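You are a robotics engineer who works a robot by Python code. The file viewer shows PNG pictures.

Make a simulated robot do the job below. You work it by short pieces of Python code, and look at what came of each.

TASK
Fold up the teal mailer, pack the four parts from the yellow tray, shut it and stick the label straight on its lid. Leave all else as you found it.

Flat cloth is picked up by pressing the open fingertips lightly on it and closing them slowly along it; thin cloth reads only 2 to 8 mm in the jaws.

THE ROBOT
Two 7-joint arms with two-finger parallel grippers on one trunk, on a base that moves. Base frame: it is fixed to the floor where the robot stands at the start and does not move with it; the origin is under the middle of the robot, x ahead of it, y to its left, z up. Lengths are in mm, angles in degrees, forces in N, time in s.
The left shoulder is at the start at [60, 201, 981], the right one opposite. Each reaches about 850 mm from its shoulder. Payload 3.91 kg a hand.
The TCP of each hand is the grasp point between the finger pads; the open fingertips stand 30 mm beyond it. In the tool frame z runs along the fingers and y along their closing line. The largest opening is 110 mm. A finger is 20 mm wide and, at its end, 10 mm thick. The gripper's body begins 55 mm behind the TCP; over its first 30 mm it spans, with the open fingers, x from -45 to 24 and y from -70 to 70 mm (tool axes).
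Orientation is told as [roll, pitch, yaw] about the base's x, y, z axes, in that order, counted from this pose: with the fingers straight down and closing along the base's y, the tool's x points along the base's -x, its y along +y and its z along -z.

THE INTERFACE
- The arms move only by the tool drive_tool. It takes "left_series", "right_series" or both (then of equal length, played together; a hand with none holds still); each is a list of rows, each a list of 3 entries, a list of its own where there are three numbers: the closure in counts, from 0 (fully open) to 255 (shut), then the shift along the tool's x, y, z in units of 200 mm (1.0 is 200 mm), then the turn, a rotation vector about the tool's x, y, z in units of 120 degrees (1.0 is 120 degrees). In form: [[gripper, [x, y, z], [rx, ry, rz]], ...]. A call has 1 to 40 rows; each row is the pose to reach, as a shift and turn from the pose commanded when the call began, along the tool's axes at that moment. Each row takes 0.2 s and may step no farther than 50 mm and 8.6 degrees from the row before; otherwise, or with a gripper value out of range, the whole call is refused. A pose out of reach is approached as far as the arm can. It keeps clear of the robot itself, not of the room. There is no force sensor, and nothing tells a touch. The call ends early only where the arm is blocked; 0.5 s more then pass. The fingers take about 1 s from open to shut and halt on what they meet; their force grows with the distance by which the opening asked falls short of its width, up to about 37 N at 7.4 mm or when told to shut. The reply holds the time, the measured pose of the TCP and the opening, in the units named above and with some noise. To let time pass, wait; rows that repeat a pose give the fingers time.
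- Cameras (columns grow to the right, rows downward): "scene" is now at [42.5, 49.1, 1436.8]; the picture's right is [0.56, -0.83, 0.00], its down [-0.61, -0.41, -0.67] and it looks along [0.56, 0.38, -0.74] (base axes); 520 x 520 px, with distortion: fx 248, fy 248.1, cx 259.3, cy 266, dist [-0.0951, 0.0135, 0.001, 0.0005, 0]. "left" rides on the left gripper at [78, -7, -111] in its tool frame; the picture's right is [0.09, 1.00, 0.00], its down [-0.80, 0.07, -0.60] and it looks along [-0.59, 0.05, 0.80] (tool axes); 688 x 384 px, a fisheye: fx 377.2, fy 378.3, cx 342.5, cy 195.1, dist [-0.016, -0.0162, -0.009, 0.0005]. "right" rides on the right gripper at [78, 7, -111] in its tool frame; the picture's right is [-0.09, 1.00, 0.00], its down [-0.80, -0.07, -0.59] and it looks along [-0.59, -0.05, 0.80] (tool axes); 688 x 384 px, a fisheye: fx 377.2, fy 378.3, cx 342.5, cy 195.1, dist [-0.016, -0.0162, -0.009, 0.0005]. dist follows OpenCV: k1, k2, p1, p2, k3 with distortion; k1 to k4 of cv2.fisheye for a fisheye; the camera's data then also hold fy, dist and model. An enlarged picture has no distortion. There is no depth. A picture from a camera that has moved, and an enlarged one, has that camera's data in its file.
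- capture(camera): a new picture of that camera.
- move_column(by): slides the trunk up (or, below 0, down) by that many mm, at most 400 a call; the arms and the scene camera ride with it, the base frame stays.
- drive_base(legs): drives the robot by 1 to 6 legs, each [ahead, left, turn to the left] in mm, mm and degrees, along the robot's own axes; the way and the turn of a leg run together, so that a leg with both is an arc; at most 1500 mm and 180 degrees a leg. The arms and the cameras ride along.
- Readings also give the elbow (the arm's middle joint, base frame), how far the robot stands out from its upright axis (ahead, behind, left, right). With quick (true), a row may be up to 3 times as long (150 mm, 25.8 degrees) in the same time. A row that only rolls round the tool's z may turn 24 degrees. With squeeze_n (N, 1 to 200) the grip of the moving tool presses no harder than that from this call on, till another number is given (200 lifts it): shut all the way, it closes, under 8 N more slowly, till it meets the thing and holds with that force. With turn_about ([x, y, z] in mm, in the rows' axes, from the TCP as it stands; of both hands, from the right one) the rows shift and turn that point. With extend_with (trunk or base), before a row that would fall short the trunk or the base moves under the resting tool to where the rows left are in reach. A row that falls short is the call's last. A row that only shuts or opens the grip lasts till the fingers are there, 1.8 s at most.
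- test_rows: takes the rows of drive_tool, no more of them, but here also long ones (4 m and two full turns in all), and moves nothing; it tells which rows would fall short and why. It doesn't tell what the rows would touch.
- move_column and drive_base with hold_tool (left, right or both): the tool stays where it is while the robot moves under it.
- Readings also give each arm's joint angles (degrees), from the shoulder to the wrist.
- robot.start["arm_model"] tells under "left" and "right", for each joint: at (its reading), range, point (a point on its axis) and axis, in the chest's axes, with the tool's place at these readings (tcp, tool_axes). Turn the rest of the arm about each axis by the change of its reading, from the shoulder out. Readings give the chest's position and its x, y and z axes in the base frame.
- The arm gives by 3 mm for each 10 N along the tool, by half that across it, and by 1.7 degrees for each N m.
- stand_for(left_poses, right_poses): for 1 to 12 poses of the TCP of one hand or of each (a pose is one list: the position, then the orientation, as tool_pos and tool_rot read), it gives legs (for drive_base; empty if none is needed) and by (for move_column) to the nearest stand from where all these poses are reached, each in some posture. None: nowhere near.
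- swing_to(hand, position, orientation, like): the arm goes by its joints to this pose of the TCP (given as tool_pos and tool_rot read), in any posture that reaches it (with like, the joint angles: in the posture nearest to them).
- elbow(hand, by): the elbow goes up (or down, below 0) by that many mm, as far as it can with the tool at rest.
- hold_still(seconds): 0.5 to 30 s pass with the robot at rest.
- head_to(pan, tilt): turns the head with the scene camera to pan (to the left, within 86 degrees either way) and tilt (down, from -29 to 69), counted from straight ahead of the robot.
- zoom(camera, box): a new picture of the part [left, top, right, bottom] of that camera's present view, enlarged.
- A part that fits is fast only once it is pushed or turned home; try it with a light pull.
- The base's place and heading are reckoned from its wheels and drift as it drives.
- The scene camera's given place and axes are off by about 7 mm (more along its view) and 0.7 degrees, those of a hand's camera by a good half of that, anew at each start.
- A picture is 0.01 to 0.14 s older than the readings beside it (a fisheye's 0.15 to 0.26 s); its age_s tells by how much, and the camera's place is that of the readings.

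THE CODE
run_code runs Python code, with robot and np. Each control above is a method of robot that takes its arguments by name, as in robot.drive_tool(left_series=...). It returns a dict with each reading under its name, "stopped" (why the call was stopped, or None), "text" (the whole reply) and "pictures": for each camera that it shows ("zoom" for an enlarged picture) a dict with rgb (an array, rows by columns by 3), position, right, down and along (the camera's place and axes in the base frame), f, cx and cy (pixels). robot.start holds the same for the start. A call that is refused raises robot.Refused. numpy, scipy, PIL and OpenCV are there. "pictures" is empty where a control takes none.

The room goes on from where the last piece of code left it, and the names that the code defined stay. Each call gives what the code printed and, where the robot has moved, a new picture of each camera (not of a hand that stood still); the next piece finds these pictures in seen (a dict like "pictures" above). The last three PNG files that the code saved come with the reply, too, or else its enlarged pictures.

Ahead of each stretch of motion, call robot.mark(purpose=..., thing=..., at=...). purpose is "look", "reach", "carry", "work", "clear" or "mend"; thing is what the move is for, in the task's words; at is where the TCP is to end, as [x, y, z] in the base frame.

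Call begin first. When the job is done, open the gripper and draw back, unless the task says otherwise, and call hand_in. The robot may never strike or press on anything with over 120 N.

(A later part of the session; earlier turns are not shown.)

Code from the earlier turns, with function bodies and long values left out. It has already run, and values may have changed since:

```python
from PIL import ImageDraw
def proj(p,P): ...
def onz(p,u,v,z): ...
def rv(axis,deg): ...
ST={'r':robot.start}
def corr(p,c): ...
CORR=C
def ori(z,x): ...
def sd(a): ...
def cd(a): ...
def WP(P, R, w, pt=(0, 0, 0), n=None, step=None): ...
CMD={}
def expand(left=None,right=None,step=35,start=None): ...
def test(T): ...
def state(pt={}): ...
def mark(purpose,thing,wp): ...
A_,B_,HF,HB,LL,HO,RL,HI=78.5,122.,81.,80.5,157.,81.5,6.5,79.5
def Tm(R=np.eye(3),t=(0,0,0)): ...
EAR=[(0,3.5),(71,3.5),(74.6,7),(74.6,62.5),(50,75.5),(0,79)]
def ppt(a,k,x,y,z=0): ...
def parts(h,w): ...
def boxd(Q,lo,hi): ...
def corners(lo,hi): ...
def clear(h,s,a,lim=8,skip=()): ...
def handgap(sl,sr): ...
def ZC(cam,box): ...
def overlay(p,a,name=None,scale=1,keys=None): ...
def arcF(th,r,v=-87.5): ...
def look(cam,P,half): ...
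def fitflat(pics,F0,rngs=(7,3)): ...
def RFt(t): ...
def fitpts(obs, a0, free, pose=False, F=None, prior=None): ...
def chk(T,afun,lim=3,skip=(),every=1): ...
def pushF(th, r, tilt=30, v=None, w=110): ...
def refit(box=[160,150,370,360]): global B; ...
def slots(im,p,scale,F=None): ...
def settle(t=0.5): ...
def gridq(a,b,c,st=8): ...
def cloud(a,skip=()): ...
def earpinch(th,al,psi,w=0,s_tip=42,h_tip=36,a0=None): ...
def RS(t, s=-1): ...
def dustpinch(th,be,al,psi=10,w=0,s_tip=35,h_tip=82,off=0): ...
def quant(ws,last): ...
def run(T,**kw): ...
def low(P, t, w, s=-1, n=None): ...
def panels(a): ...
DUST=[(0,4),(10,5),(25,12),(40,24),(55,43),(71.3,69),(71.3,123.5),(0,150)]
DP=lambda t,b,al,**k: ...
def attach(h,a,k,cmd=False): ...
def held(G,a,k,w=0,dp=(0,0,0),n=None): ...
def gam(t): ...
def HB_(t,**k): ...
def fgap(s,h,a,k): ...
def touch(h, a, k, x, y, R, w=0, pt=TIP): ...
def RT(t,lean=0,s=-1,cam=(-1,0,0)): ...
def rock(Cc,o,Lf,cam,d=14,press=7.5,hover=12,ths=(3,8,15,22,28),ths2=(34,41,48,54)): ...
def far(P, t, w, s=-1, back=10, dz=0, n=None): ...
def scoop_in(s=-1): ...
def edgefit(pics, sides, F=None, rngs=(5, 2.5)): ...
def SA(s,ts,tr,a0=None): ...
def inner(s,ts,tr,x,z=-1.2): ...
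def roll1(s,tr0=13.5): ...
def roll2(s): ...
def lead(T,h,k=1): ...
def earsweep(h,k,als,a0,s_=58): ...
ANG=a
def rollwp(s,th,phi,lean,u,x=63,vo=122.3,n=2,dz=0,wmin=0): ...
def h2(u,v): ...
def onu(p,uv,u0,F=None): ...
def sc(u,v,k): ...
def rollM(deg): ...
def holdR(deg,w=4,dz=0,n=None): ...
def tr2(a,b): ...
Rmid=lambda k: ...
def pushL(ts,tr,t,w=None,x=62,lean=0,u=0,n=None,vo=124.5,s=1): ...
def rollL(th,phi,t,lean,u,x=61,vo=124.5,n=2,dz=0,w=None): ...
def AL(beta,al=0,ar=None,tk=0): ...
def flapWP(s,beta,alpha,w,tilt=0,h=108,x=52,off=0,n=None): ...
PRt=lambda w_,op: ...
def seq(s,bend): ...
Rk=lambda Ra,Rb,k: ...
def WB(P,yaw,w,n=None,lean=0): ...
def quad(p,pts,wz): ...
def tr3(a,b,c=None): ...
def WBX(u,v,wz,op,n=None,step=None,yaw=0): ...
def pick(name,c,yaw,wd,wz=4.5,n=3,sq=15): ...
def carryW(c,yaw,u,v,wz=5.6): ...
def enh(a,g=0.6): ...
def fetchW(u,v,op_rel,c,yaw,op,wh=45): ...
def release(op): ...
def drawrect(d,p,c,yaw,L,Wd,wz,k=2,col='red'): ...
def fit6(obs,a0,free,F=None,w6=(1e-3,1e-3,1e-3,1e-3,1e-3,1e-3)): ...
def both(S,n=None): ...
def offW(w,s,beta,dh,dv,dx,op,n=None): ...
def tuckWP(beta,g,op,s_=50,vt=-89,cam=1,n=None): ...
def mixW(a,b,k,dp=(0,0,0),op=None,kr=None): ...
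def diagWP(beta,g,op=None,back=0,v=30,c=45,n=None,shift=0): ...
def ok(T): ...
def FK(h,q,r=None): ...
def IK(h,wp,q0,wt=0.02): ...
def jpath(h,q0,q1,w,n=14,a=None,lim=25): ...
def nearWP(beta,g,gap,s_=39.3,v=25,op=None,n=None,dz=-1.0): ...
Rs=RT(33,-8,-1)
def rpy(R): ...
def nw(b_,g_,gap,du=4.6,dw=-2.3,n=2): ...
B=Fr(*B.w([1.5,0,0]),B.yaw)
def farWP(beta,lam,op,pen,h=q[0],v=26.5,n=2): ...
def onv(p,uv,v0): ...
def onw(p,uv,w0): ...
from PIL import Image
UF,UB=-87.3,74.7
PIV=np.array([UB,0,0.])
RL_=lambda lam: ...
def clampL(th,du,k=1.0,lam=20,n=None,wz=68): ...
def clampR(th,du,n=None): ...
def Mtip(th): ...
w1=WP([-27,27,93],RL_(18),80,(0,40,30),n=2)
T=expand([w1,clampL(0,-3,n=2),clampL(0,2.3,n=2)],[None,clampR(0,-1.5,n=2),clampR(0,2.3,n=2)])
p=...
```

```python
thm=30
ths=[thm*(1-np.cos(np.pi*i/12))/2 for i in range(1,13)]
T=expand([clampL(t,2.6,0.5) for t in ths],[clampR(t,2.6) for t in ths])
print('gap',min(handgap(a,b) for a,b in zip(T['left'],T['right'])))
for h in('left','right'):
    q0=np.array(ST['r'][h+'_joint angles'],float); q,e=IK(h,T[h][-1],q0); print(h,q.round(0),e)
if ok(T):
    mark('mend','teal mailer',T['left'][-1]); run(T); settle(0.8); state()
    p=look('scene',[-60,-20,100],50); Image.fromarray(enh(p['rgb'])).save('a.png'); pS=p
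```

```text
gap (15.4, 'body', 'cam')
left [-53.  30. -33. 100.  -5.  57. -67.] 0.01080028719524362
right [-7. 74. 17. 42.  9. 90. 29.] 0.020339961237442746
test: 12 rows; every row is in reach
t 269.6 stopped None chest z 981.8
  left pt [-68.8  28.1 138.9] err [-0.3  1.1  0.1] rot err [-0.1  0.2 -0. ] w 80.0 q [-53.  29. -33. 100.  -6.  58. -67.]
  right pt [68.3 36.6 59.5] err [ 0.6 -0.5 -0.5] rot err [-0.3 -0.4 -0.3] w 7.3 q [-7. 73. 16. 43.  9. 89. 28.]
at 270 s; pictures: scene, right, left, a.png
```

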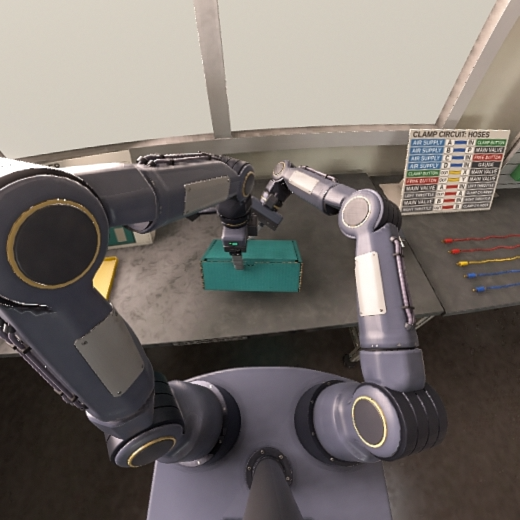

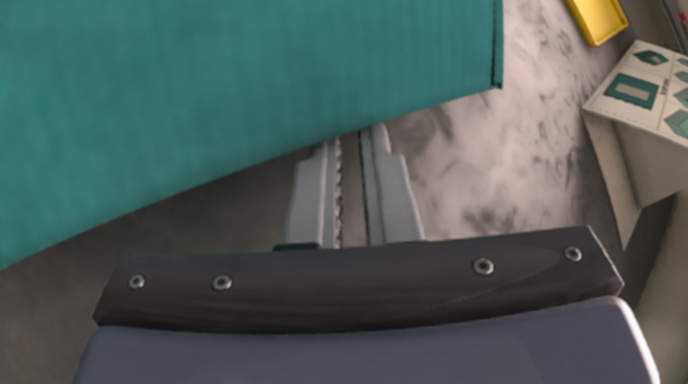

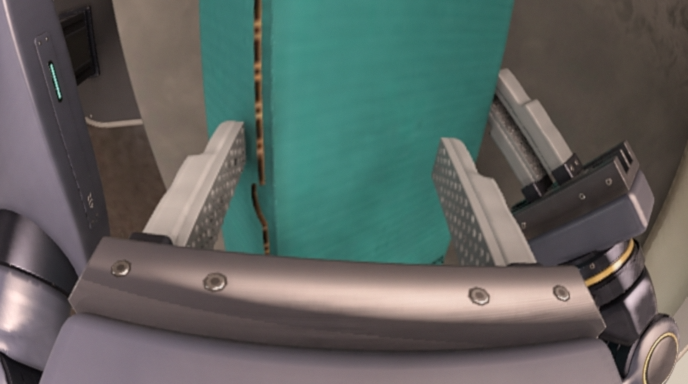

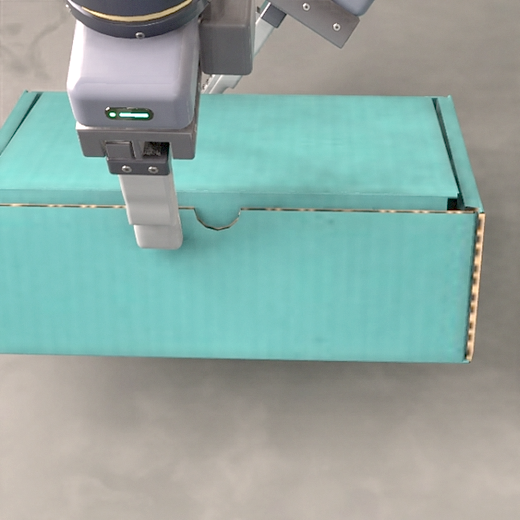

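```python
ths=[33,37,38,38]+[38*(1+np.cos(np.pi*i/13))/2 for i in range(1,14)]
T=expand([clampL(t,2.8,0.5) for t in ths],[clampR(t,2.8) for t in ths])
print('gap',min(handgap(a,b) for a,b in zip(T['left'],T['right'])))
if ok(T):
    mark('mend','teal mailer',T['left'][-1]); r=run(T); state()
    if not r['stopped']:
        w1=clampL(0,-6,n=1); w2=WP([-48,20,95],RL_(15),80,(0,40,30),n=2); w3=WP([-50,20,78],RL_(15),80,(0,40,30),n=4)
        T=expand([w1,w2,w3],[clampR(0,-2.5,n=1)])
        mark('work','teal mailer lid',T['left'][-1]); run(T); settle(); state()
    p=look('scene',[-85,-90,80],22); Image.fromarray(enh(p['rgb'])).save('b.png'); pS4=p
    p=look('left',[-80,27,80],130); Image.fromarray(enh(p['rgb'])).save('c.png'); pL=p
```

```text
gap (14.4, 'body', 'cam')
test: 17 rows; every row is in reach
t 273.4 stopped None chest z 981.9
  left pt [-86.5  28.4  70.4] err [-1.7  1.3  2.2] rot err [ 0.   0.4 -0.2] w 79.9 q [-63.  29. -39. 121. -17.  28. -52.]
  right pt [74.3 37.  68.7] err [ 2.2 -0.2  0.7] rot err [ 0.2 -0.3 -0.2] w 7.3 q [-8. 55. 15. 73.  3. 54. 17.]
t 276.3 stopped None chest z 981.9
  left pt [-48.9  20.5  87.4] err [0.5 0.5 7.9] rot err [-0.4 -1.9  0.2] w 79.9 q [-68.  28. -40. 125. -15.  28. -50.]
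  right pt [77.6 37.9 67.5] err [ 0.4  0.9 -0.5] rot err [ 0.  -0.   0.1] w 7.3 q [-8. 56. 15. 71.  2. 55. 17.]
at 276 s; pictures: scene, right, left, b.png, c.png
```

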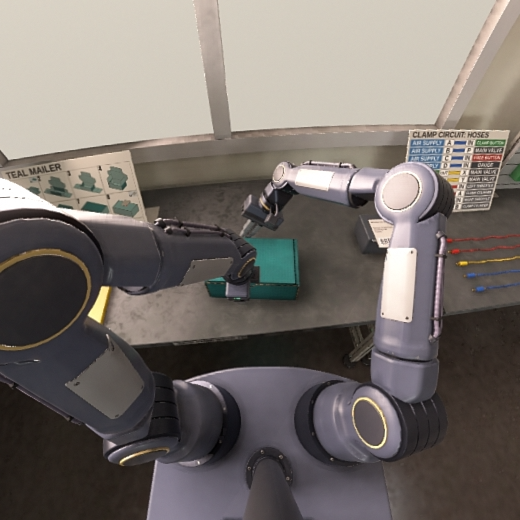

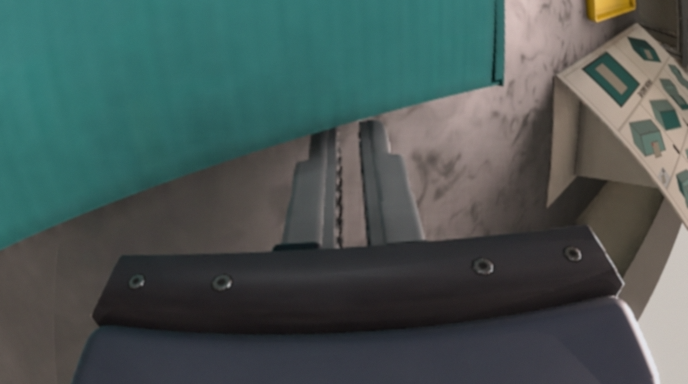

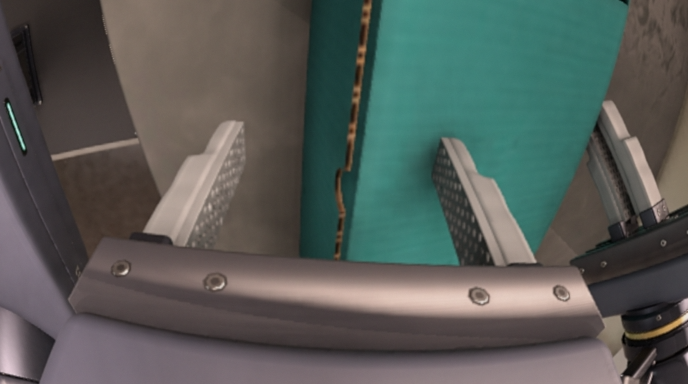

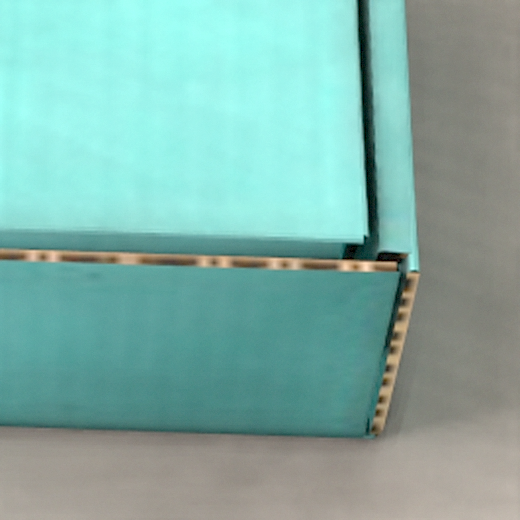

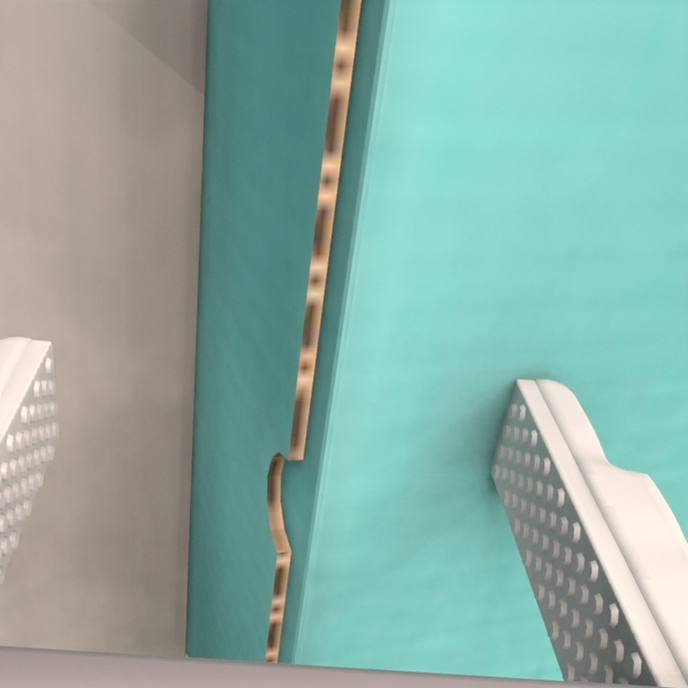

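```python
print(dict(A_=A_,B_=B_,HF=HF,HB=HB,LL=LL,HO=HO,RL=RL,HI=HI)); print('DUST',DUST); print('EAR',EAR); print('ANG',ANG)
pics=[k for k,v in globals().items() if isinstance(v,dict) and 'rgb' in v]
print(pics)
pics2=[k for k,v in globals().items() if isinstance(v,dict) and 'rgb' not in v and any(isinstance(x,dict) and 'rgb' in x for x in v.values())]
print(pics2)
import os; print(sorted(os.listdir('.')))
p=look('scene',[0,-115,80],30); Image.fromarray(enh(p['rgb'])).save('a.png'); pS5=p
p=look('right',[0,115,84],90); Image.fromarray(enh(p['rgb'])).save('b.png'); pR5=p
p=look('left',[-40,115,84],150); Image.fromarray(enh(p['rgb'])).save('c.png'); pL5=p
```

```text
{'A_': 78.5, 'B_': 122.0, 'HF': 81.0, 'HB': 80.5, 'LL': 157.0, 'HO': 81.5, 'RL': 6.5, 'HI': 79.5}
DUST [(0, 4), (10, 5), (25, 12), (40, 24), (55, 43), (71.3, 69), (71.3, 123.5), (0, 150)]
EAR [(0, 3.5), (71, 3.5), (74.6, 7), (74.6, 62.5), (50, 75.5), (0, 79)]
ANG {'f': 90, 'efL': 90, 'efR': 90, 'b': 90, 'lid': -11, 'dR': 15.5, 'ebL': 90, 'ebR': 90, 'oR': 90, 'rR': 90, 'iR': 90, 'oL': 90, 'rL': 90, 'iL': 90, 'dL': 0}
['v', 'p', 'R1', 'L1', 'S0', 'L2', 'L3', 'LAB1', 'TR1', 'LAB2', 'R2', 'TR2', 'pl', 'pr', 'ps', 'S3', 'pr2', 'r_', 'p1', 'p2', 'SH', 't1', 't2', 'pL', 'p3', 'pS', 'pR', 'z', 'z1', 'z2', 'z3', 'zr', 'zr2', 'zr3', 'zr4', 'zt', 'zl', 'zk', 'za', 'zb', 'zc', 'zz', 'zl1', 'zl2', 'zd', 'ze', 'zf', 'pS2', 'pS3', 'pS4']
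['seen', 'FING', 'FT']
['.link', '.mark', '.new', '.shown', 'a.png', 'b.png', 'c.png', 'c_left.png', 'c_right.png', 'c_scene.png', 'l.png', 'now.json', 'pics', 'printed.txt', 'r.png', 'r2.png', 's.png', 's2.png', 's3.png', 't1.png', 't2.png']
at 276 s; pictures: a.png, b.png, c.png
```

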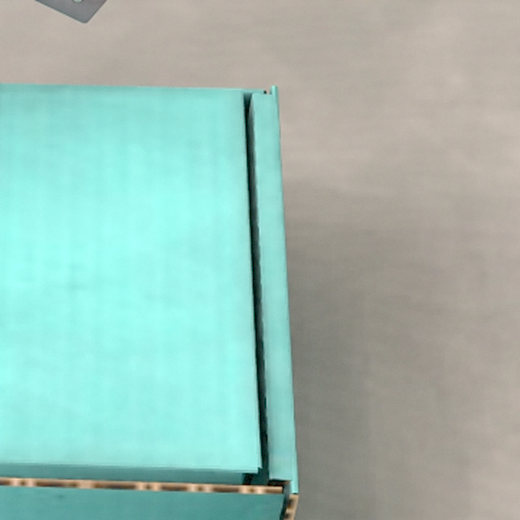

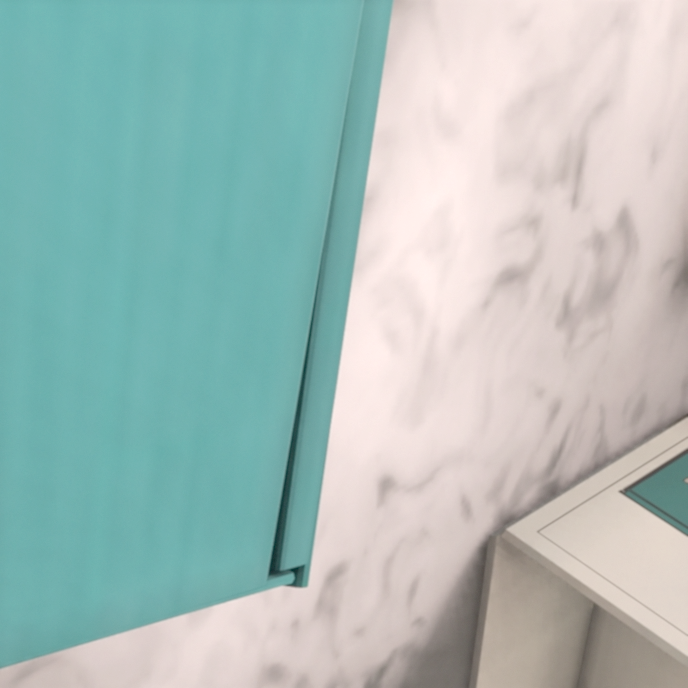

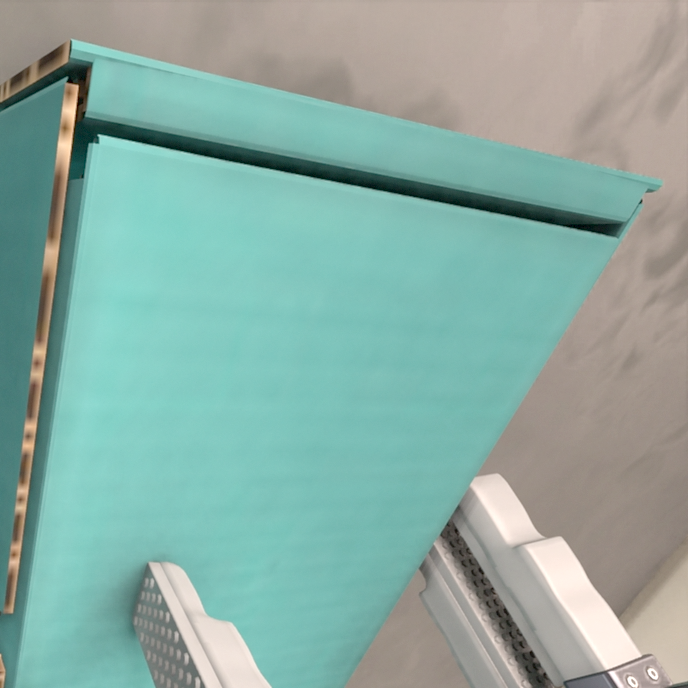

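```python
fs=sorted(os.listdir('pics')); print(len(fs)); print(fs[-60:])
```

```text
1468
['711_left.json', '711_left.png', '711_right.json', '711_right.png', '711_scene.json', '711_scene.png', '714_scene.json', '714_scene.png', '715_zoom.json', '715_zoom.png', '716_scene.json', '716_scene.png', '717_zoom.json', '717_zoom.png', '718_left.json', '718_left.png', '719_zoom.json', '719_zoom.png', '720_left.json', '720_left.png', '720_right.json', '720_right.png', '720_scene.json', '720_scene.png', '724_scene.json', '724_scene.png', '725_zoom.json', '725_zoom.png', '726_left.json', '726_left.png', '726_right.json', '726_right.png', '726_scene.json', '726_scene.png', '731_scene.json', '731_scene.png', '732_zoom.json', '732_zoom.png', '733_left.json', '733_left.png', '734_zoom.json', '734_zoom.png', '735_left.json', '735_left.png', '735_right.json', '735_right.png', '735_scene.json', '735_scene.png', '736_scene.json', '736_scene.png', '737_zoom.json', '737_zoom.png', '738_right.json', '738_right.png', '739_zoom.json', '739_zoom.png', '740_left.json', '740_left.png', '741_zoom.json', '741_zoom.png']
at 276 s; pictures: none, as the robot has not moved
```

```python
import json
zs=sorted([f for f in fs if f.endswith('_zoom.png')],key=lambda f:int(f.split('_')[0]))
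print(len(zs))
def sheet(files,name,cols=8,s=190):
    rows_=int(np.ceil(len(files)/cols)); im=Image.new('RGB',(cols*s,rows_*s)); d=ImageDraw.Draw(im)
    for i,f in enumerate(files):
        t=Image.open('pics/'+f).convert('RGB'); t.thumbnail((s,s)); im.paste(t,((i%cols)*s,(i//cols)*s)); d.text(((i%cols)*s+3,(i//cols)*s+3),f[:-4],fill=(255,255,0))
    im.save(name)
sheet(zs[-96:-48],'a.png'); sheet(zs[-48:],'b.png')
```

```text
236
at 276 s; pictures: a.png, b.png
```

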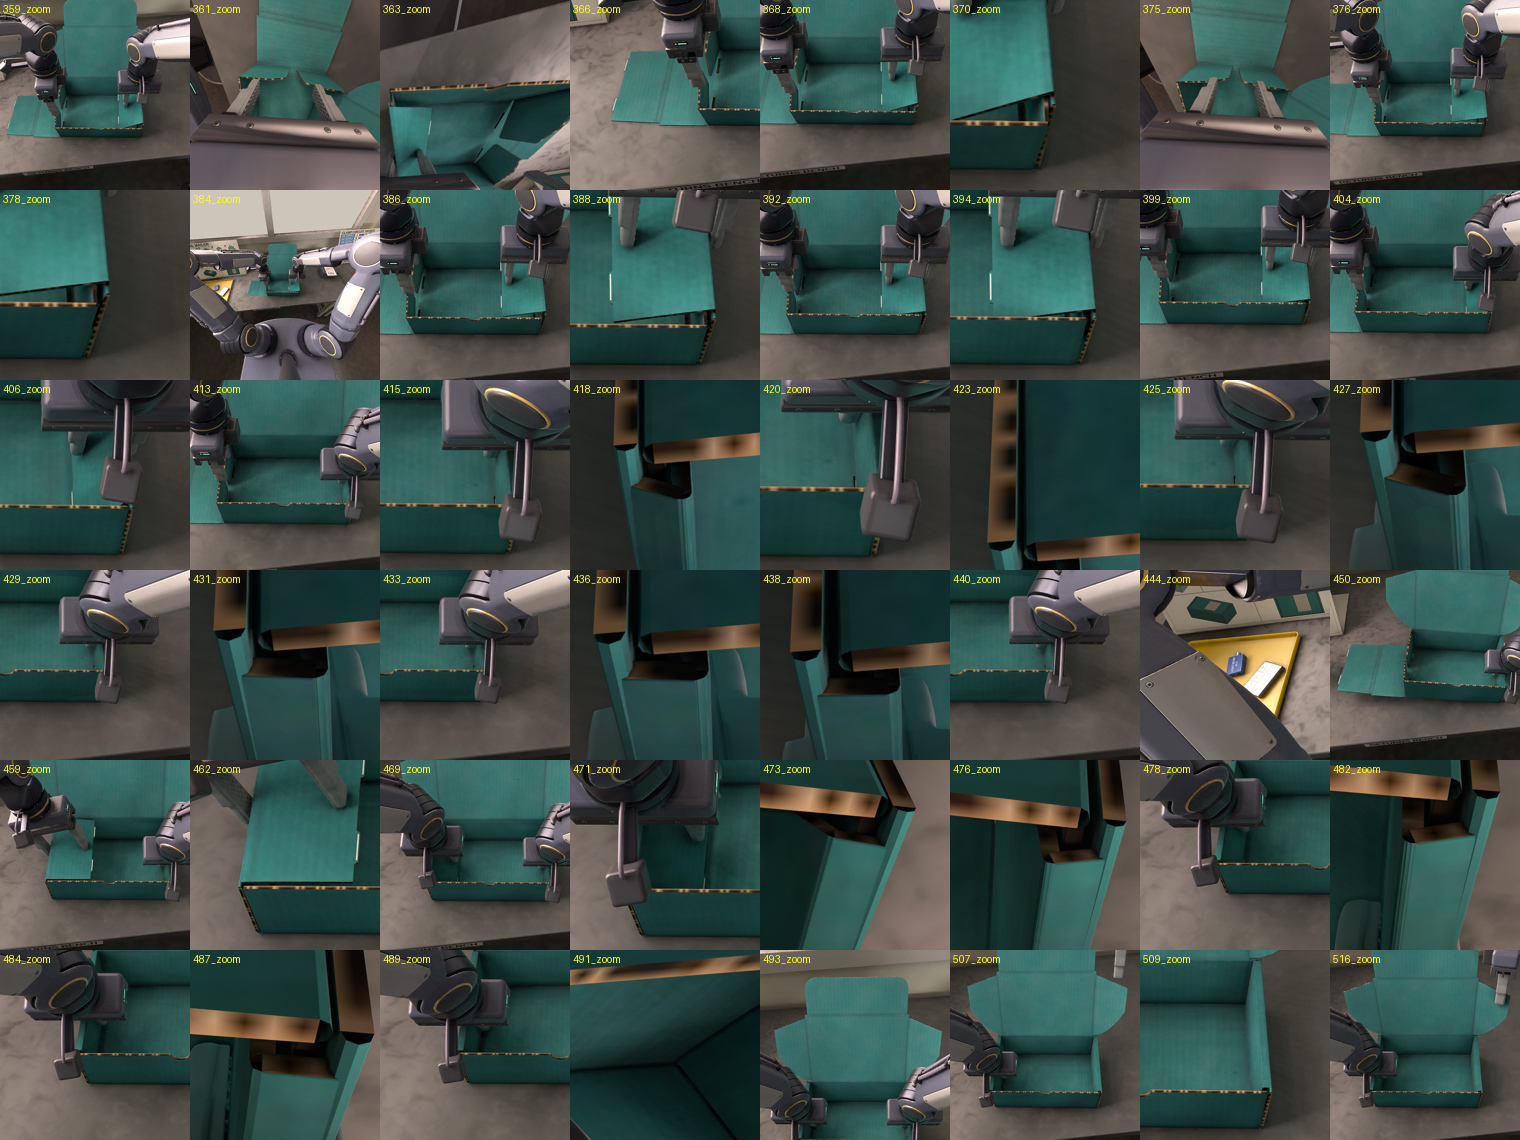

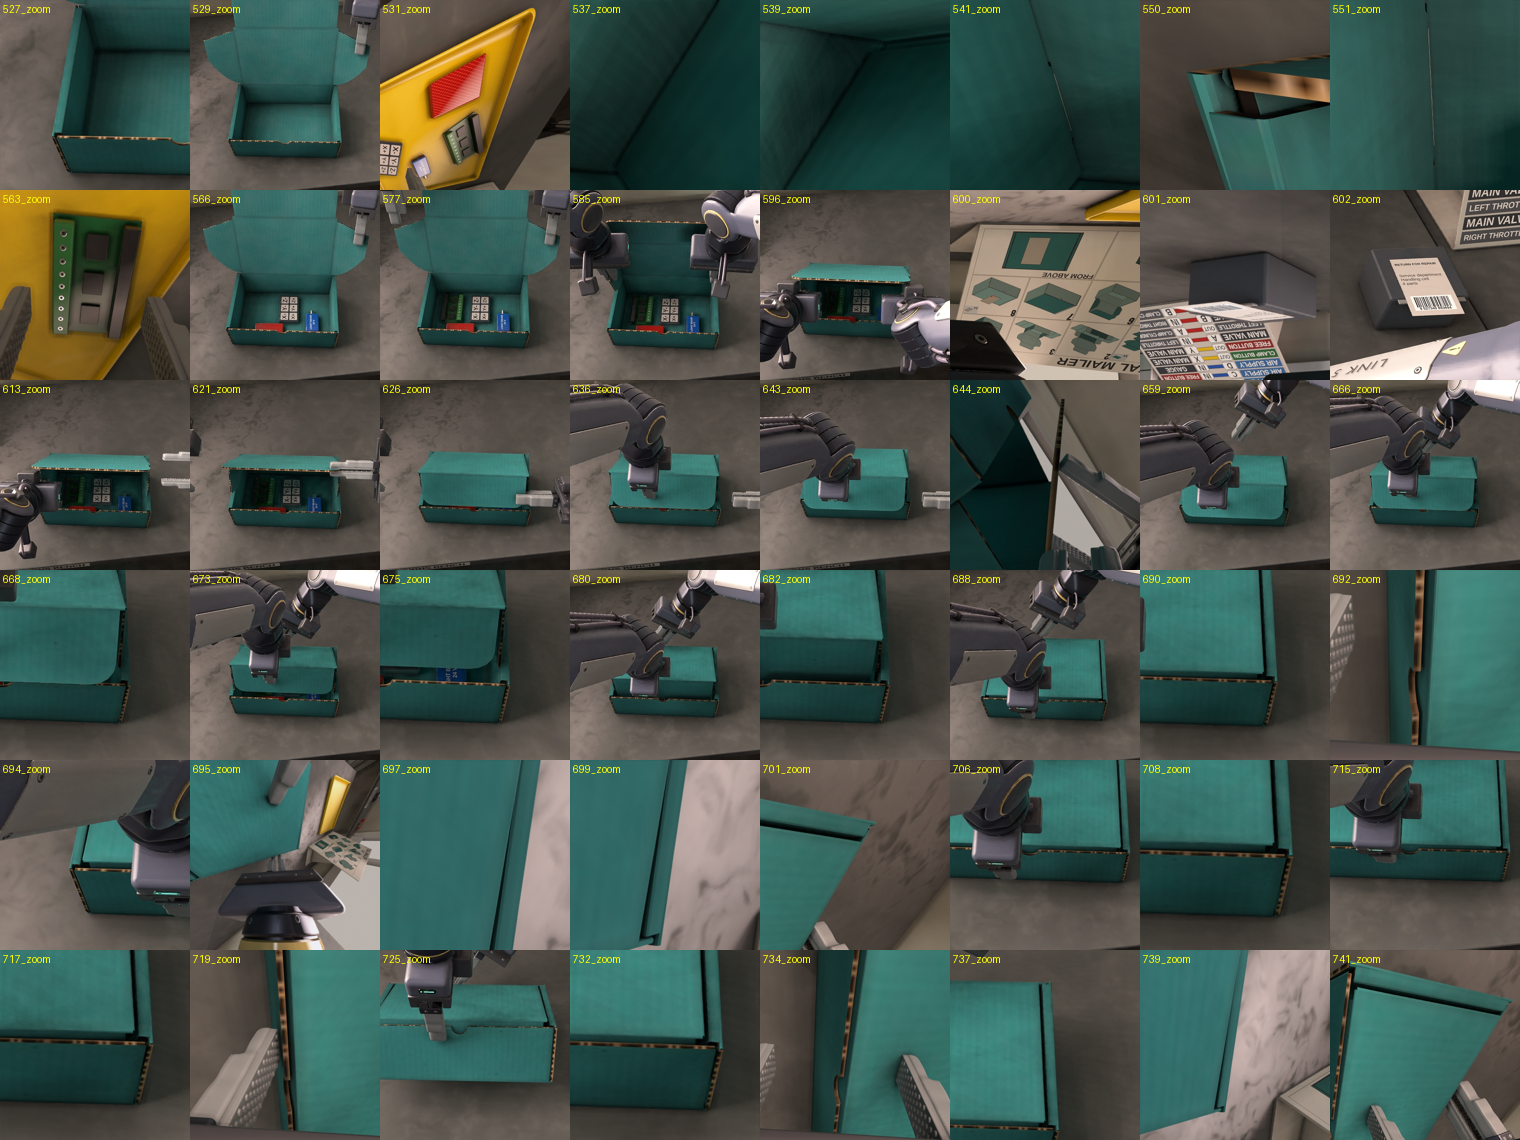

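```python
def LD(n):
    j=json.load(open(f'pics/{n}.json')); j['rgb']=np.array(Image.open(f'pics/{n}.png').convert('RGB')); return j
print({k:v for k,v in LD('577_zoom').items() if k!='rgb'})
im=Image.new('RGB',(1560,1040))
for i,n in enumerate(['566','577','585','613','621','673']):
    a=LD(n+'_zoom')['rgb']; t=Image.fromarray(enh(a[220:470,120:430],0.5)).resize((520,420),Image.LANCZOS); im.paste(t,((i%3)*520,(i//3)*520))
im.save('a.png')
Image.fromarray(enh(LD('531_zoom')['rgb'],0.8)).save('b.png')
print([f for f in sorted(fs,key=lambda f:int(f.split('_')[0]) if f[0].isdigit() else -1) if f.endswith('png') and f[0].isdigit() and 530<int(f.split('_')[0])<600])
```

```text
{'position': [145.3, 417.7, 1427.1], 'right': [0.0729, -0.9973, 0.0001], 'down': [-0.8185, -0.0599, -0.5714], 'along': [0.5698, 0.0416, -0.8207], 'f': 786.5, 'cx': 281.0, 'cy': 303.2, 'age_s': 0.092}
['531_zoom.png', '534_left.png', '535_left.png', '535_right.png', '535_scene.png', '536_left.png', '537_zoom.png', '538_left.png', '539_zoom.png', '540_left.png', '541_zoom.png', '544_left.png', '545_left.png', '545_right.png', '545_scene.png', '549_left.png', '549_right.png', '549_scene.png', '550_zoom.png', '551_zoom.png', '554_left.png', '555_left.png', '555_right.png', '555_scene.png', '558_left.png', '558_right.png', '558_scene.png', '562_left.png', '563_zoom.png', '564_left.png', '564_right.png', '564_scene.png', '565_scene.png', '566_zoom.png', '567_right.png', '570_left.png', '570_right.png', '570_scene.png', '575_left.png', '576_scene.png', '577_zoom.png', '578_left.png', '578_right.png', '578_scene.png', '584_scene.png', '585_zoom.png', '586_left.png', '587_right.png', '588_left.png', '588_right.png', '588_scene.png', '591_left.png', '591_right.png', '591_scene.png', '595_scene.png', '596_zoom.png',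 '597_left.png', '598_right.png', '599_left.png', '599_right.png', '599_scene.png']
at 276 s; pictures: a.png, b.png
```

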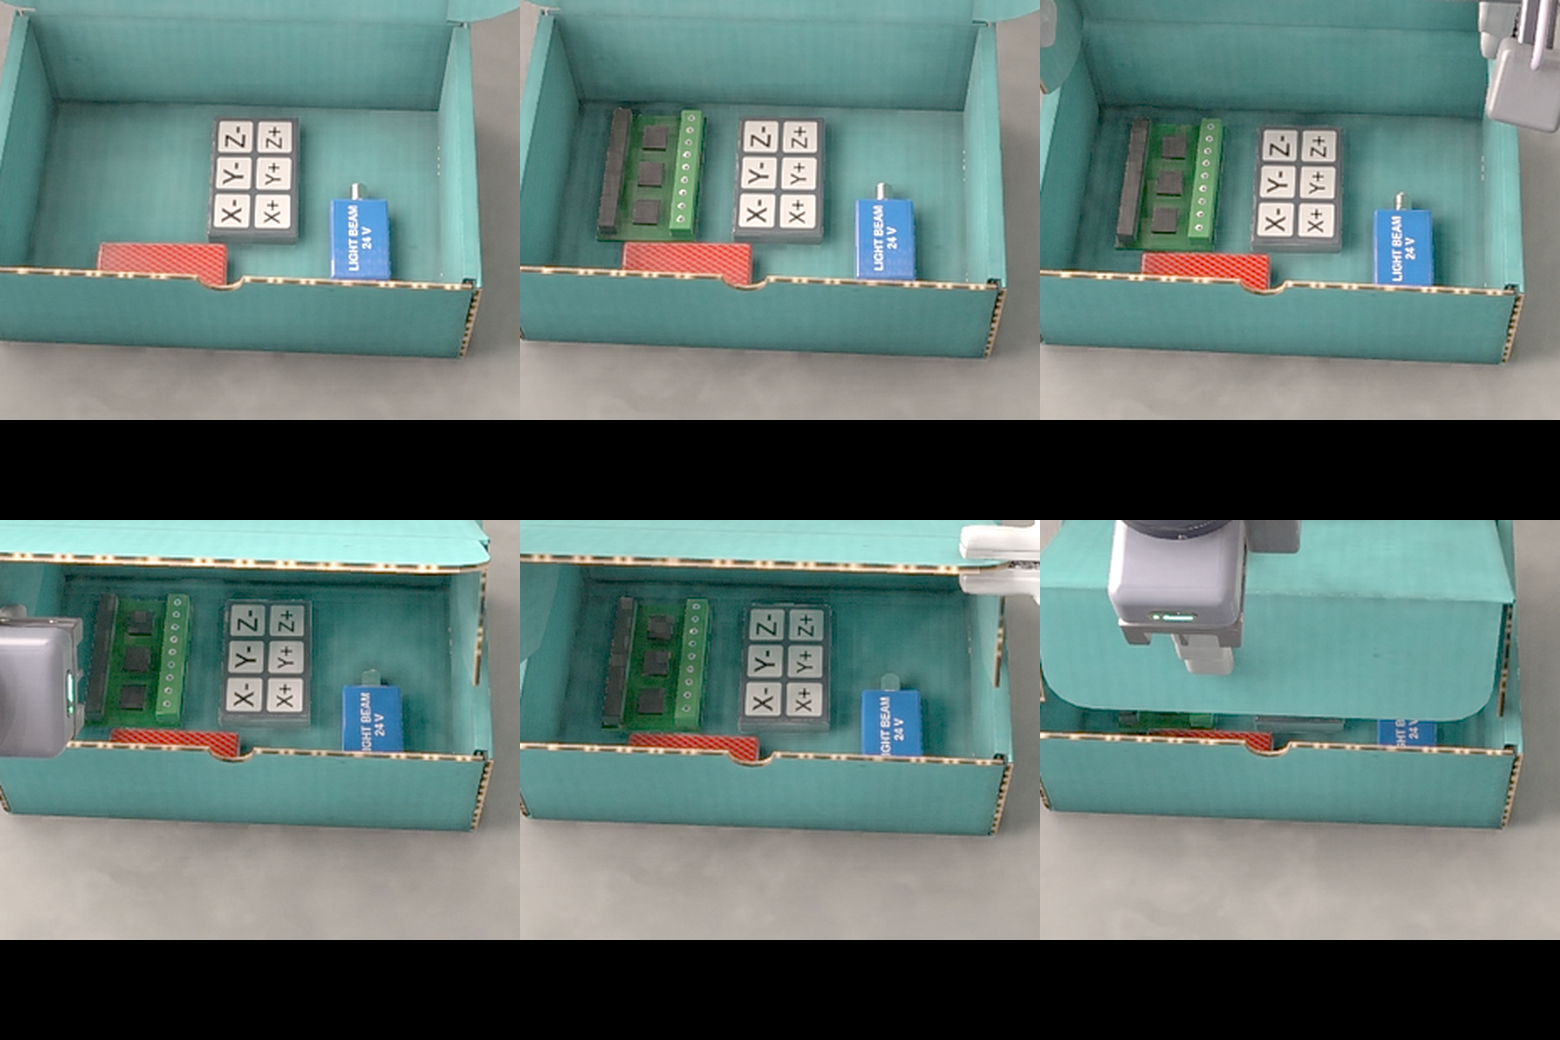

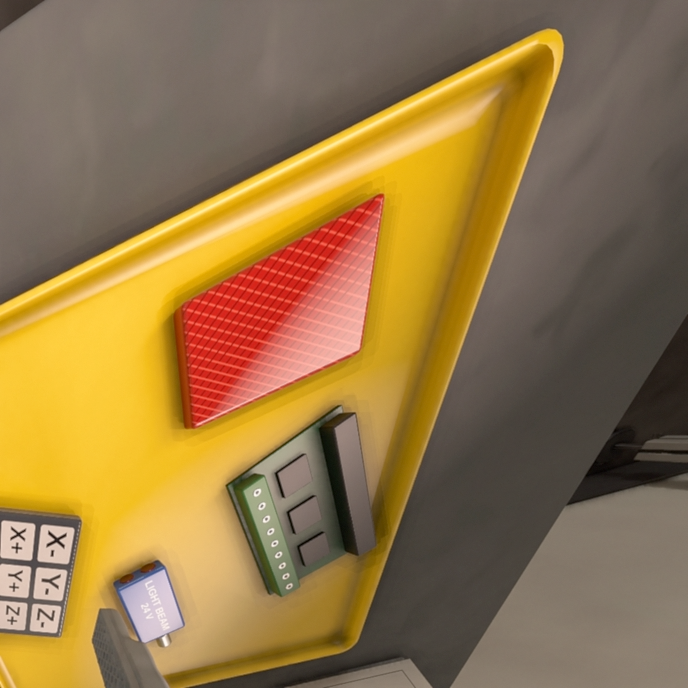

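```python
p=corr(LD('577_zoom'),CORR['scene'])
def cr(x,y): return (120+(x+.5)*310/520-.5,220+(y+.5)*250/420-.5)
for nm,(x,y),wz in [('pcb far R',(706-520,118),5),('pcb near R',(698-520,241),5),('pcb near L',(597-520,240),5),('key far R',(825-520,117),15),('key near R top',(822-520,232),15),('key near R bot',(822-520,243),3),('key near L',(732-520,240),3),
                    ('refl far L',(625-520,243),12),('refl far R',(751-520,244),12),('back floor',(800-520,105),3),('back floor L',(580-520,102),3),('front top',(800-520,279),82.4),('sensor far',(885-520,199),20)]:
    print(nm,onw(p,cr(x,y),wz))
p=corr(LD('531_zoom'),CORR['left'])
for z in (783+8,783+12):
    Q=[onz(p,*uv,z) for uv in [(383,196),(360,349),(192,427),(184,303)]]
    print(z,[np.linalg.norm(Q[i]-Q[(i+1)%4]).round(1) for i in range(4)])
Q=onz(p,184,303,793); 
for t in(6,8,10,12): print(t,proj(p,Q-[0,0,t]),proj(p,onz(p,192,427,793)-[0,0,t]))
Image.fromarray(p['rgb'][280:450,150:230]).resize((480,1020),Image.BICUBIC).save('a.png')
p=look('left',[-84,0,78],32); Image.fromarray(enh(p['rgb'])).save('b.png'); pN=p
p=look('left',[-82,110,82],32); Image.fromarray(enh(p['rgb'],0.45)).save('c.png'); pC=p
```

```text
pcb far R [41.4 38.1  5. ]
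pcb near R [-42.4  35.3   5. ]
pcb near L [-44.   91.6   5. ]
key far R [ 37.6 -32.3  15. ]
key near R top [-39.9 -33.5  15. ]
key near R bot [-39.8 -33.5   3. ]
key near L [-39.9  16.6   3. ]
refl far L [-49.3  74.4  12. ]
refl far R [-47.2   5.2  12. ]
back floor [ 54.4 -16.9   3. ]
back floor L [ 51.8 115.    3. ]
front top [-106.3  -25.3   82.4]
sensor far [-20.4 -67.5  20. ]
791 [np.float64(43.1), np.float64(70.7), np.float64(44.2), np.float64(69.5)]
795 [np.float64(42.2), np.float64(69.2), np.float64(43.3), np.float64(68.1)]
6 [[178.4 307.8]] [[187.  427.2]]
8 [[176.7 309.4]] [[185.5 427.3]]
10 [[174.9 310.9]] [[183.9 427.3]]
12 [[173.3 312.3]] [[182.4 427.4]]
at 276 s; pictures: a.png, b.png, c.png
```

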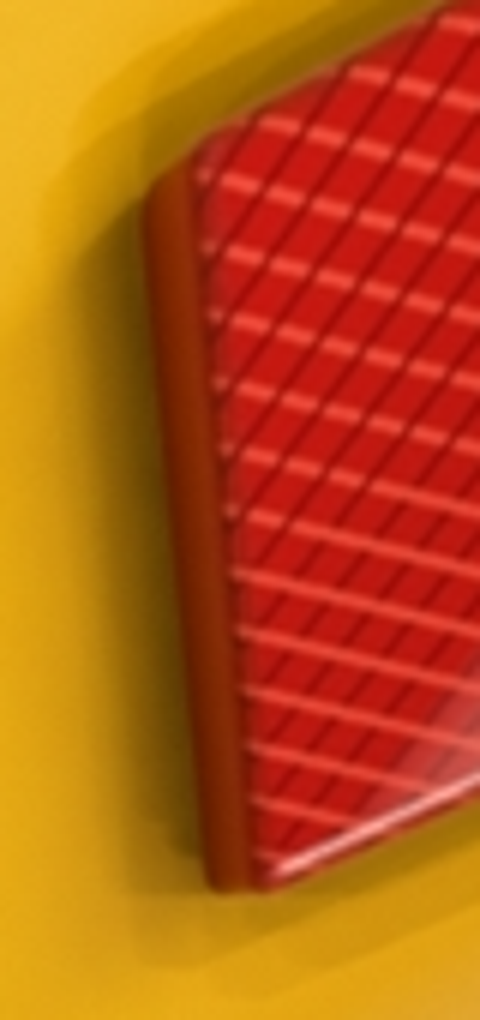

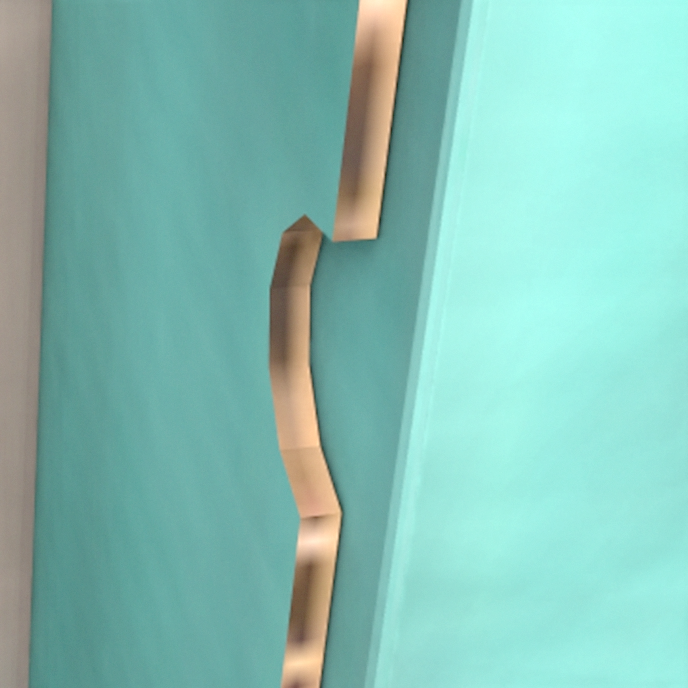

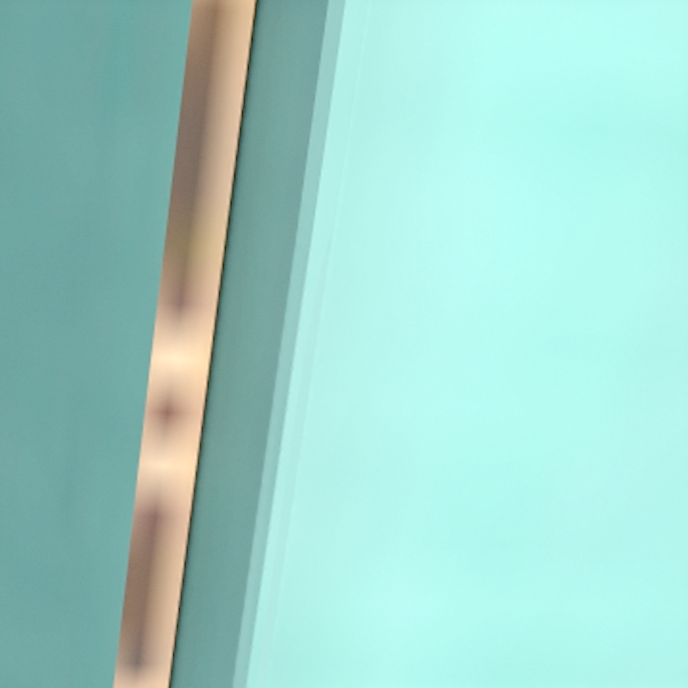

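```python
print('cam',B.l(pN['position']))
print('wall outer top',onw(pN,(359,0),82.4),onw(pN,(334,241),82.4),onw(pN,(301,517),82.4),onw(pN,(283,687),82.4))
print('wall inner top',onw(pN,(407,0),82.4),onw(pN,(378,238),82.4),onw(pN,(341,513),82.4))
print('wall bottom',onw(pN,(52,0),1),onw(pN,(30,687),1))
for w0 in (88,89,90): print('crease lower edge',w0,onw(pN,(463,0),w0),onw(pN,(364,687),w0),' top',onw(pN,(472,0),w0+1.2))
print('left corner lid',onw(pL5,(99,136),90.5),'tuck end',onw(pL5,(84,179),89),'wall corner',onw(pL5,(78,85),82.4),onw(pL5,(66,82),82.4),'back',onw(pL5,(617,237),84),onw(pL5,(660,182),84.5),'rim front',onw(pL5,(71,41),84.5))
print('right cam',onw(pR5,(308,586),84.5),onw(pR5,(268,583),83),onw(pR5,(0,667),83))
print('scene',onw(pS4,(367,236),90.5),onw(pS4,(398,272),82.4),onw(pS4,(0,261),82.4),onw(pS5,(277,86),84.5),onw(pS5,(0,84),83.5))
```

```text
cam [-133.4   96.5  205.6]
wall outer top [-87.6  28.1  82.4] [-87.4  11.7  82.4] [-87.5 -10.   82.4] [-87.4 -25.3  82.4]
wall inner top [-84.7  28.   82.4] [-84.6  11.6  82.4] [-84.7 -10.1  82.4]
wall bottom [-86.9 -15.2   1. ] [ -86.6 -100.5    1. ]
crease lower edge 88 [-83.6  30.9  88. ] [-83.7 -20.8  88. ]  top [-83.6  31.5  89.2]
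crease lower edge 89 [-84.   31.4  89. ] [-84.1 -19.8  89. ]  top [-84.   32.1  90.2]
crease lower edge 90 [-84.4  32.   90. ] [-84.5 -18.8  90. ]  top [-84.4  32.6  91.2]
left corner lid [-83.3 112.5  90.5] tuck end [-84.3 106.9  89. ] wall corner [-85.  119.4  82.4] [-87.3 119.5  82.4] back [ 65.9 112.5  84. ] [ 68.3 123.5  84.5] rim front [-88.  123.7  84.5]
right cam [ 74.3 124.6  84.5] [ 72.3 115.3  83. ] [73.3 54.5 83. ]
scene [ -82.2 -111.8   90.5] [ -86.3 -119.3   82.4] [-86.9 -31.9  82.4] [  73.4 -123.2   84.5] [ 71.9 -28.6  83.5]
at 276 s; pictures: none, as the robot has not moved
```

```python
UF,UB=-87.5,73.7; PIV=np.array([UB,0,0.])
w1=WP([-46,22,95],RL_(16),80,(0,40,30),n=2)
w2=WP([-92,27,83.6],RL_(20),80,(0,-40,30),n=3)
w3=WP([-83,27,83.6],RL_(20),80,(0,-40,30),n=3)
def clampR(th,du,n=None,wz=71):
    M=Mtip(th); P=(M@[UB-du,37,wz,1])[:3]
    return WP(P,M[:3,:3]@Rs,8,(10,0,30),n=n)
print(handgap(w3,clampR(0,2)),handgap(w2,clampR(0,-1)))
T=expand([w1,w2],[None,clampR(0,-1.5,n=3)])
if ok(T):
    mark('mend','teal mailer lid',T['left'][-1]); run(T); state()
    p=look('left',[-84,27,84],70); Image.fromarray(enh(p['rgb'])).save('b.png'); pN=p
    p=look('scene',[-85,20,80],16); Image.fromarray(enh(p['rgb'])).save('a.png')
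```

```text
(14.1, 'body', 'cam') (25.9, 'body', 'cam')
test: 5 rows; every row is in reach
t 278.3 stopped None chest z 981.9
  left pt [-93.5  26.7  85. ] err [-1.4 -0.3  1.3] rot err [-0.1  0.2 -0. ] w 79.9 q [-67.  27. -41. 121. -17.  30. -51.]
  right pt [76.  36.2 71.5] err [ 0.8 -0.8  0.5] rot err [ 0.  -0.   0.1] w 7.3 q [-8. 55. 15. 71.  3. 55. 17.]
at 278 s; pictures: scene, right, left, b.png, a.png
```

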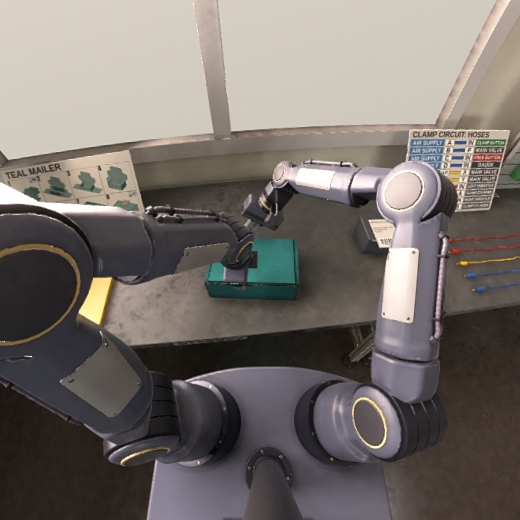

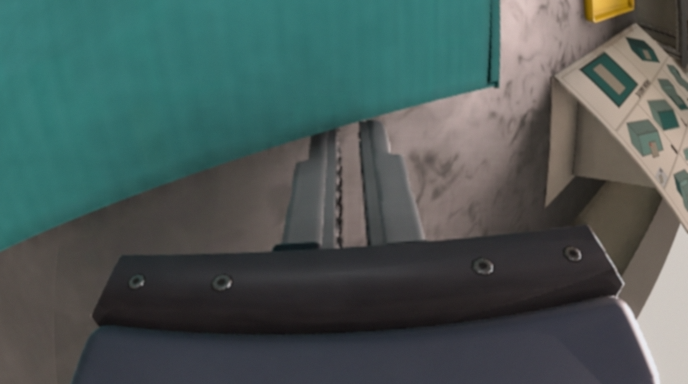

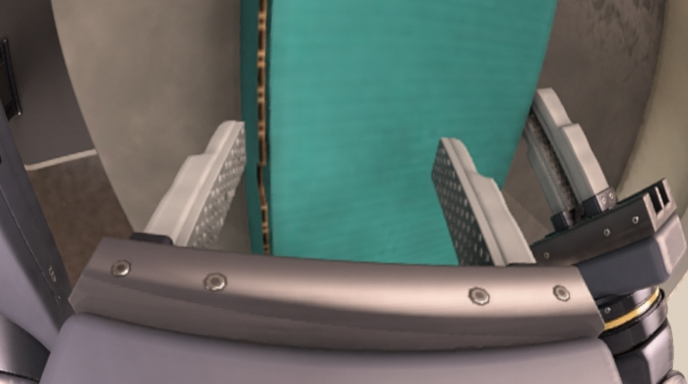

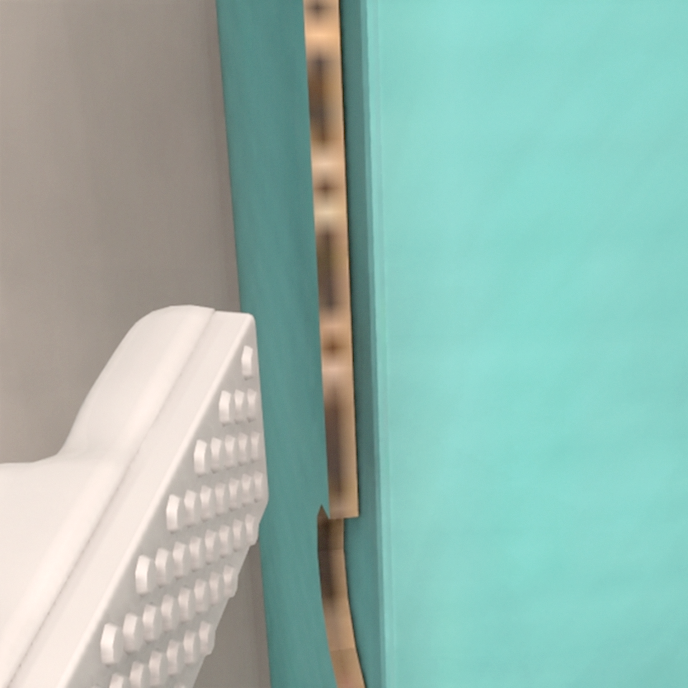

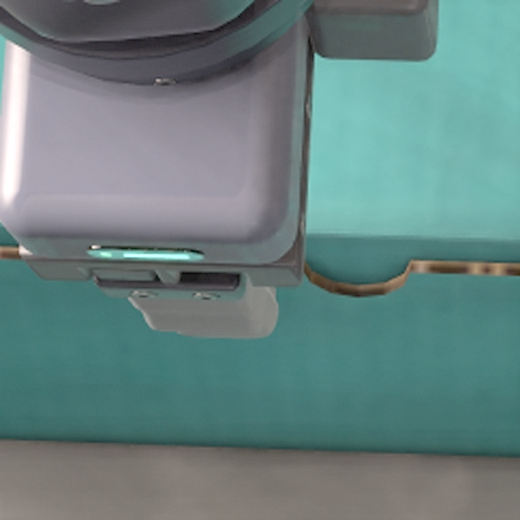

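```python
def clampT(th,du,k=0.6,lam=20,n=None):
    M=Mtip(th); P=(M@[-84.4+du,27,83.9,1])[:3]
    return WP(P,RL_(lam-k*th),80,(0,-40,30),n=n)
T=expand([clampT(0,3.3,n=3),clampT(7,3.3,n=4)],[clampR(0,2.4,n=3),clampR(7,2.4,n=4)])
if ok(T):
    mark('mend','teal mailer lid',T['left'][-1]); run(T); state()
    p=look('left',[-84,27,100],90); Image.fromarray(enh(p['rgb'])).save('b.png'); pN=p
    p=look('scene',[-85,-20,70],45); Image.fromarray(enh(p['rgb'])).save('a.png'); pS=p
```

```text
test: 7 rows; every row is in reach
t 280.1 stopped None chest z 981.9
  left pt [-81.8  27.4 104.1] err [-2.7  0.4  1.7] rot err [0.1 0.5 0.1] w 80.3 q [-61.  27. -36. 114. -14.  39. -57.]
  right pt [72.6 36.1 70.3] err [ 1.6 -1.1 -0.5] rot err [ 0.2 -0.2 -0.3] w 7.3 q [-8. 58. 15. 66.  4. 63. 19.]
at 280 s; pictures: scene, right, left, b.png, a.png
```

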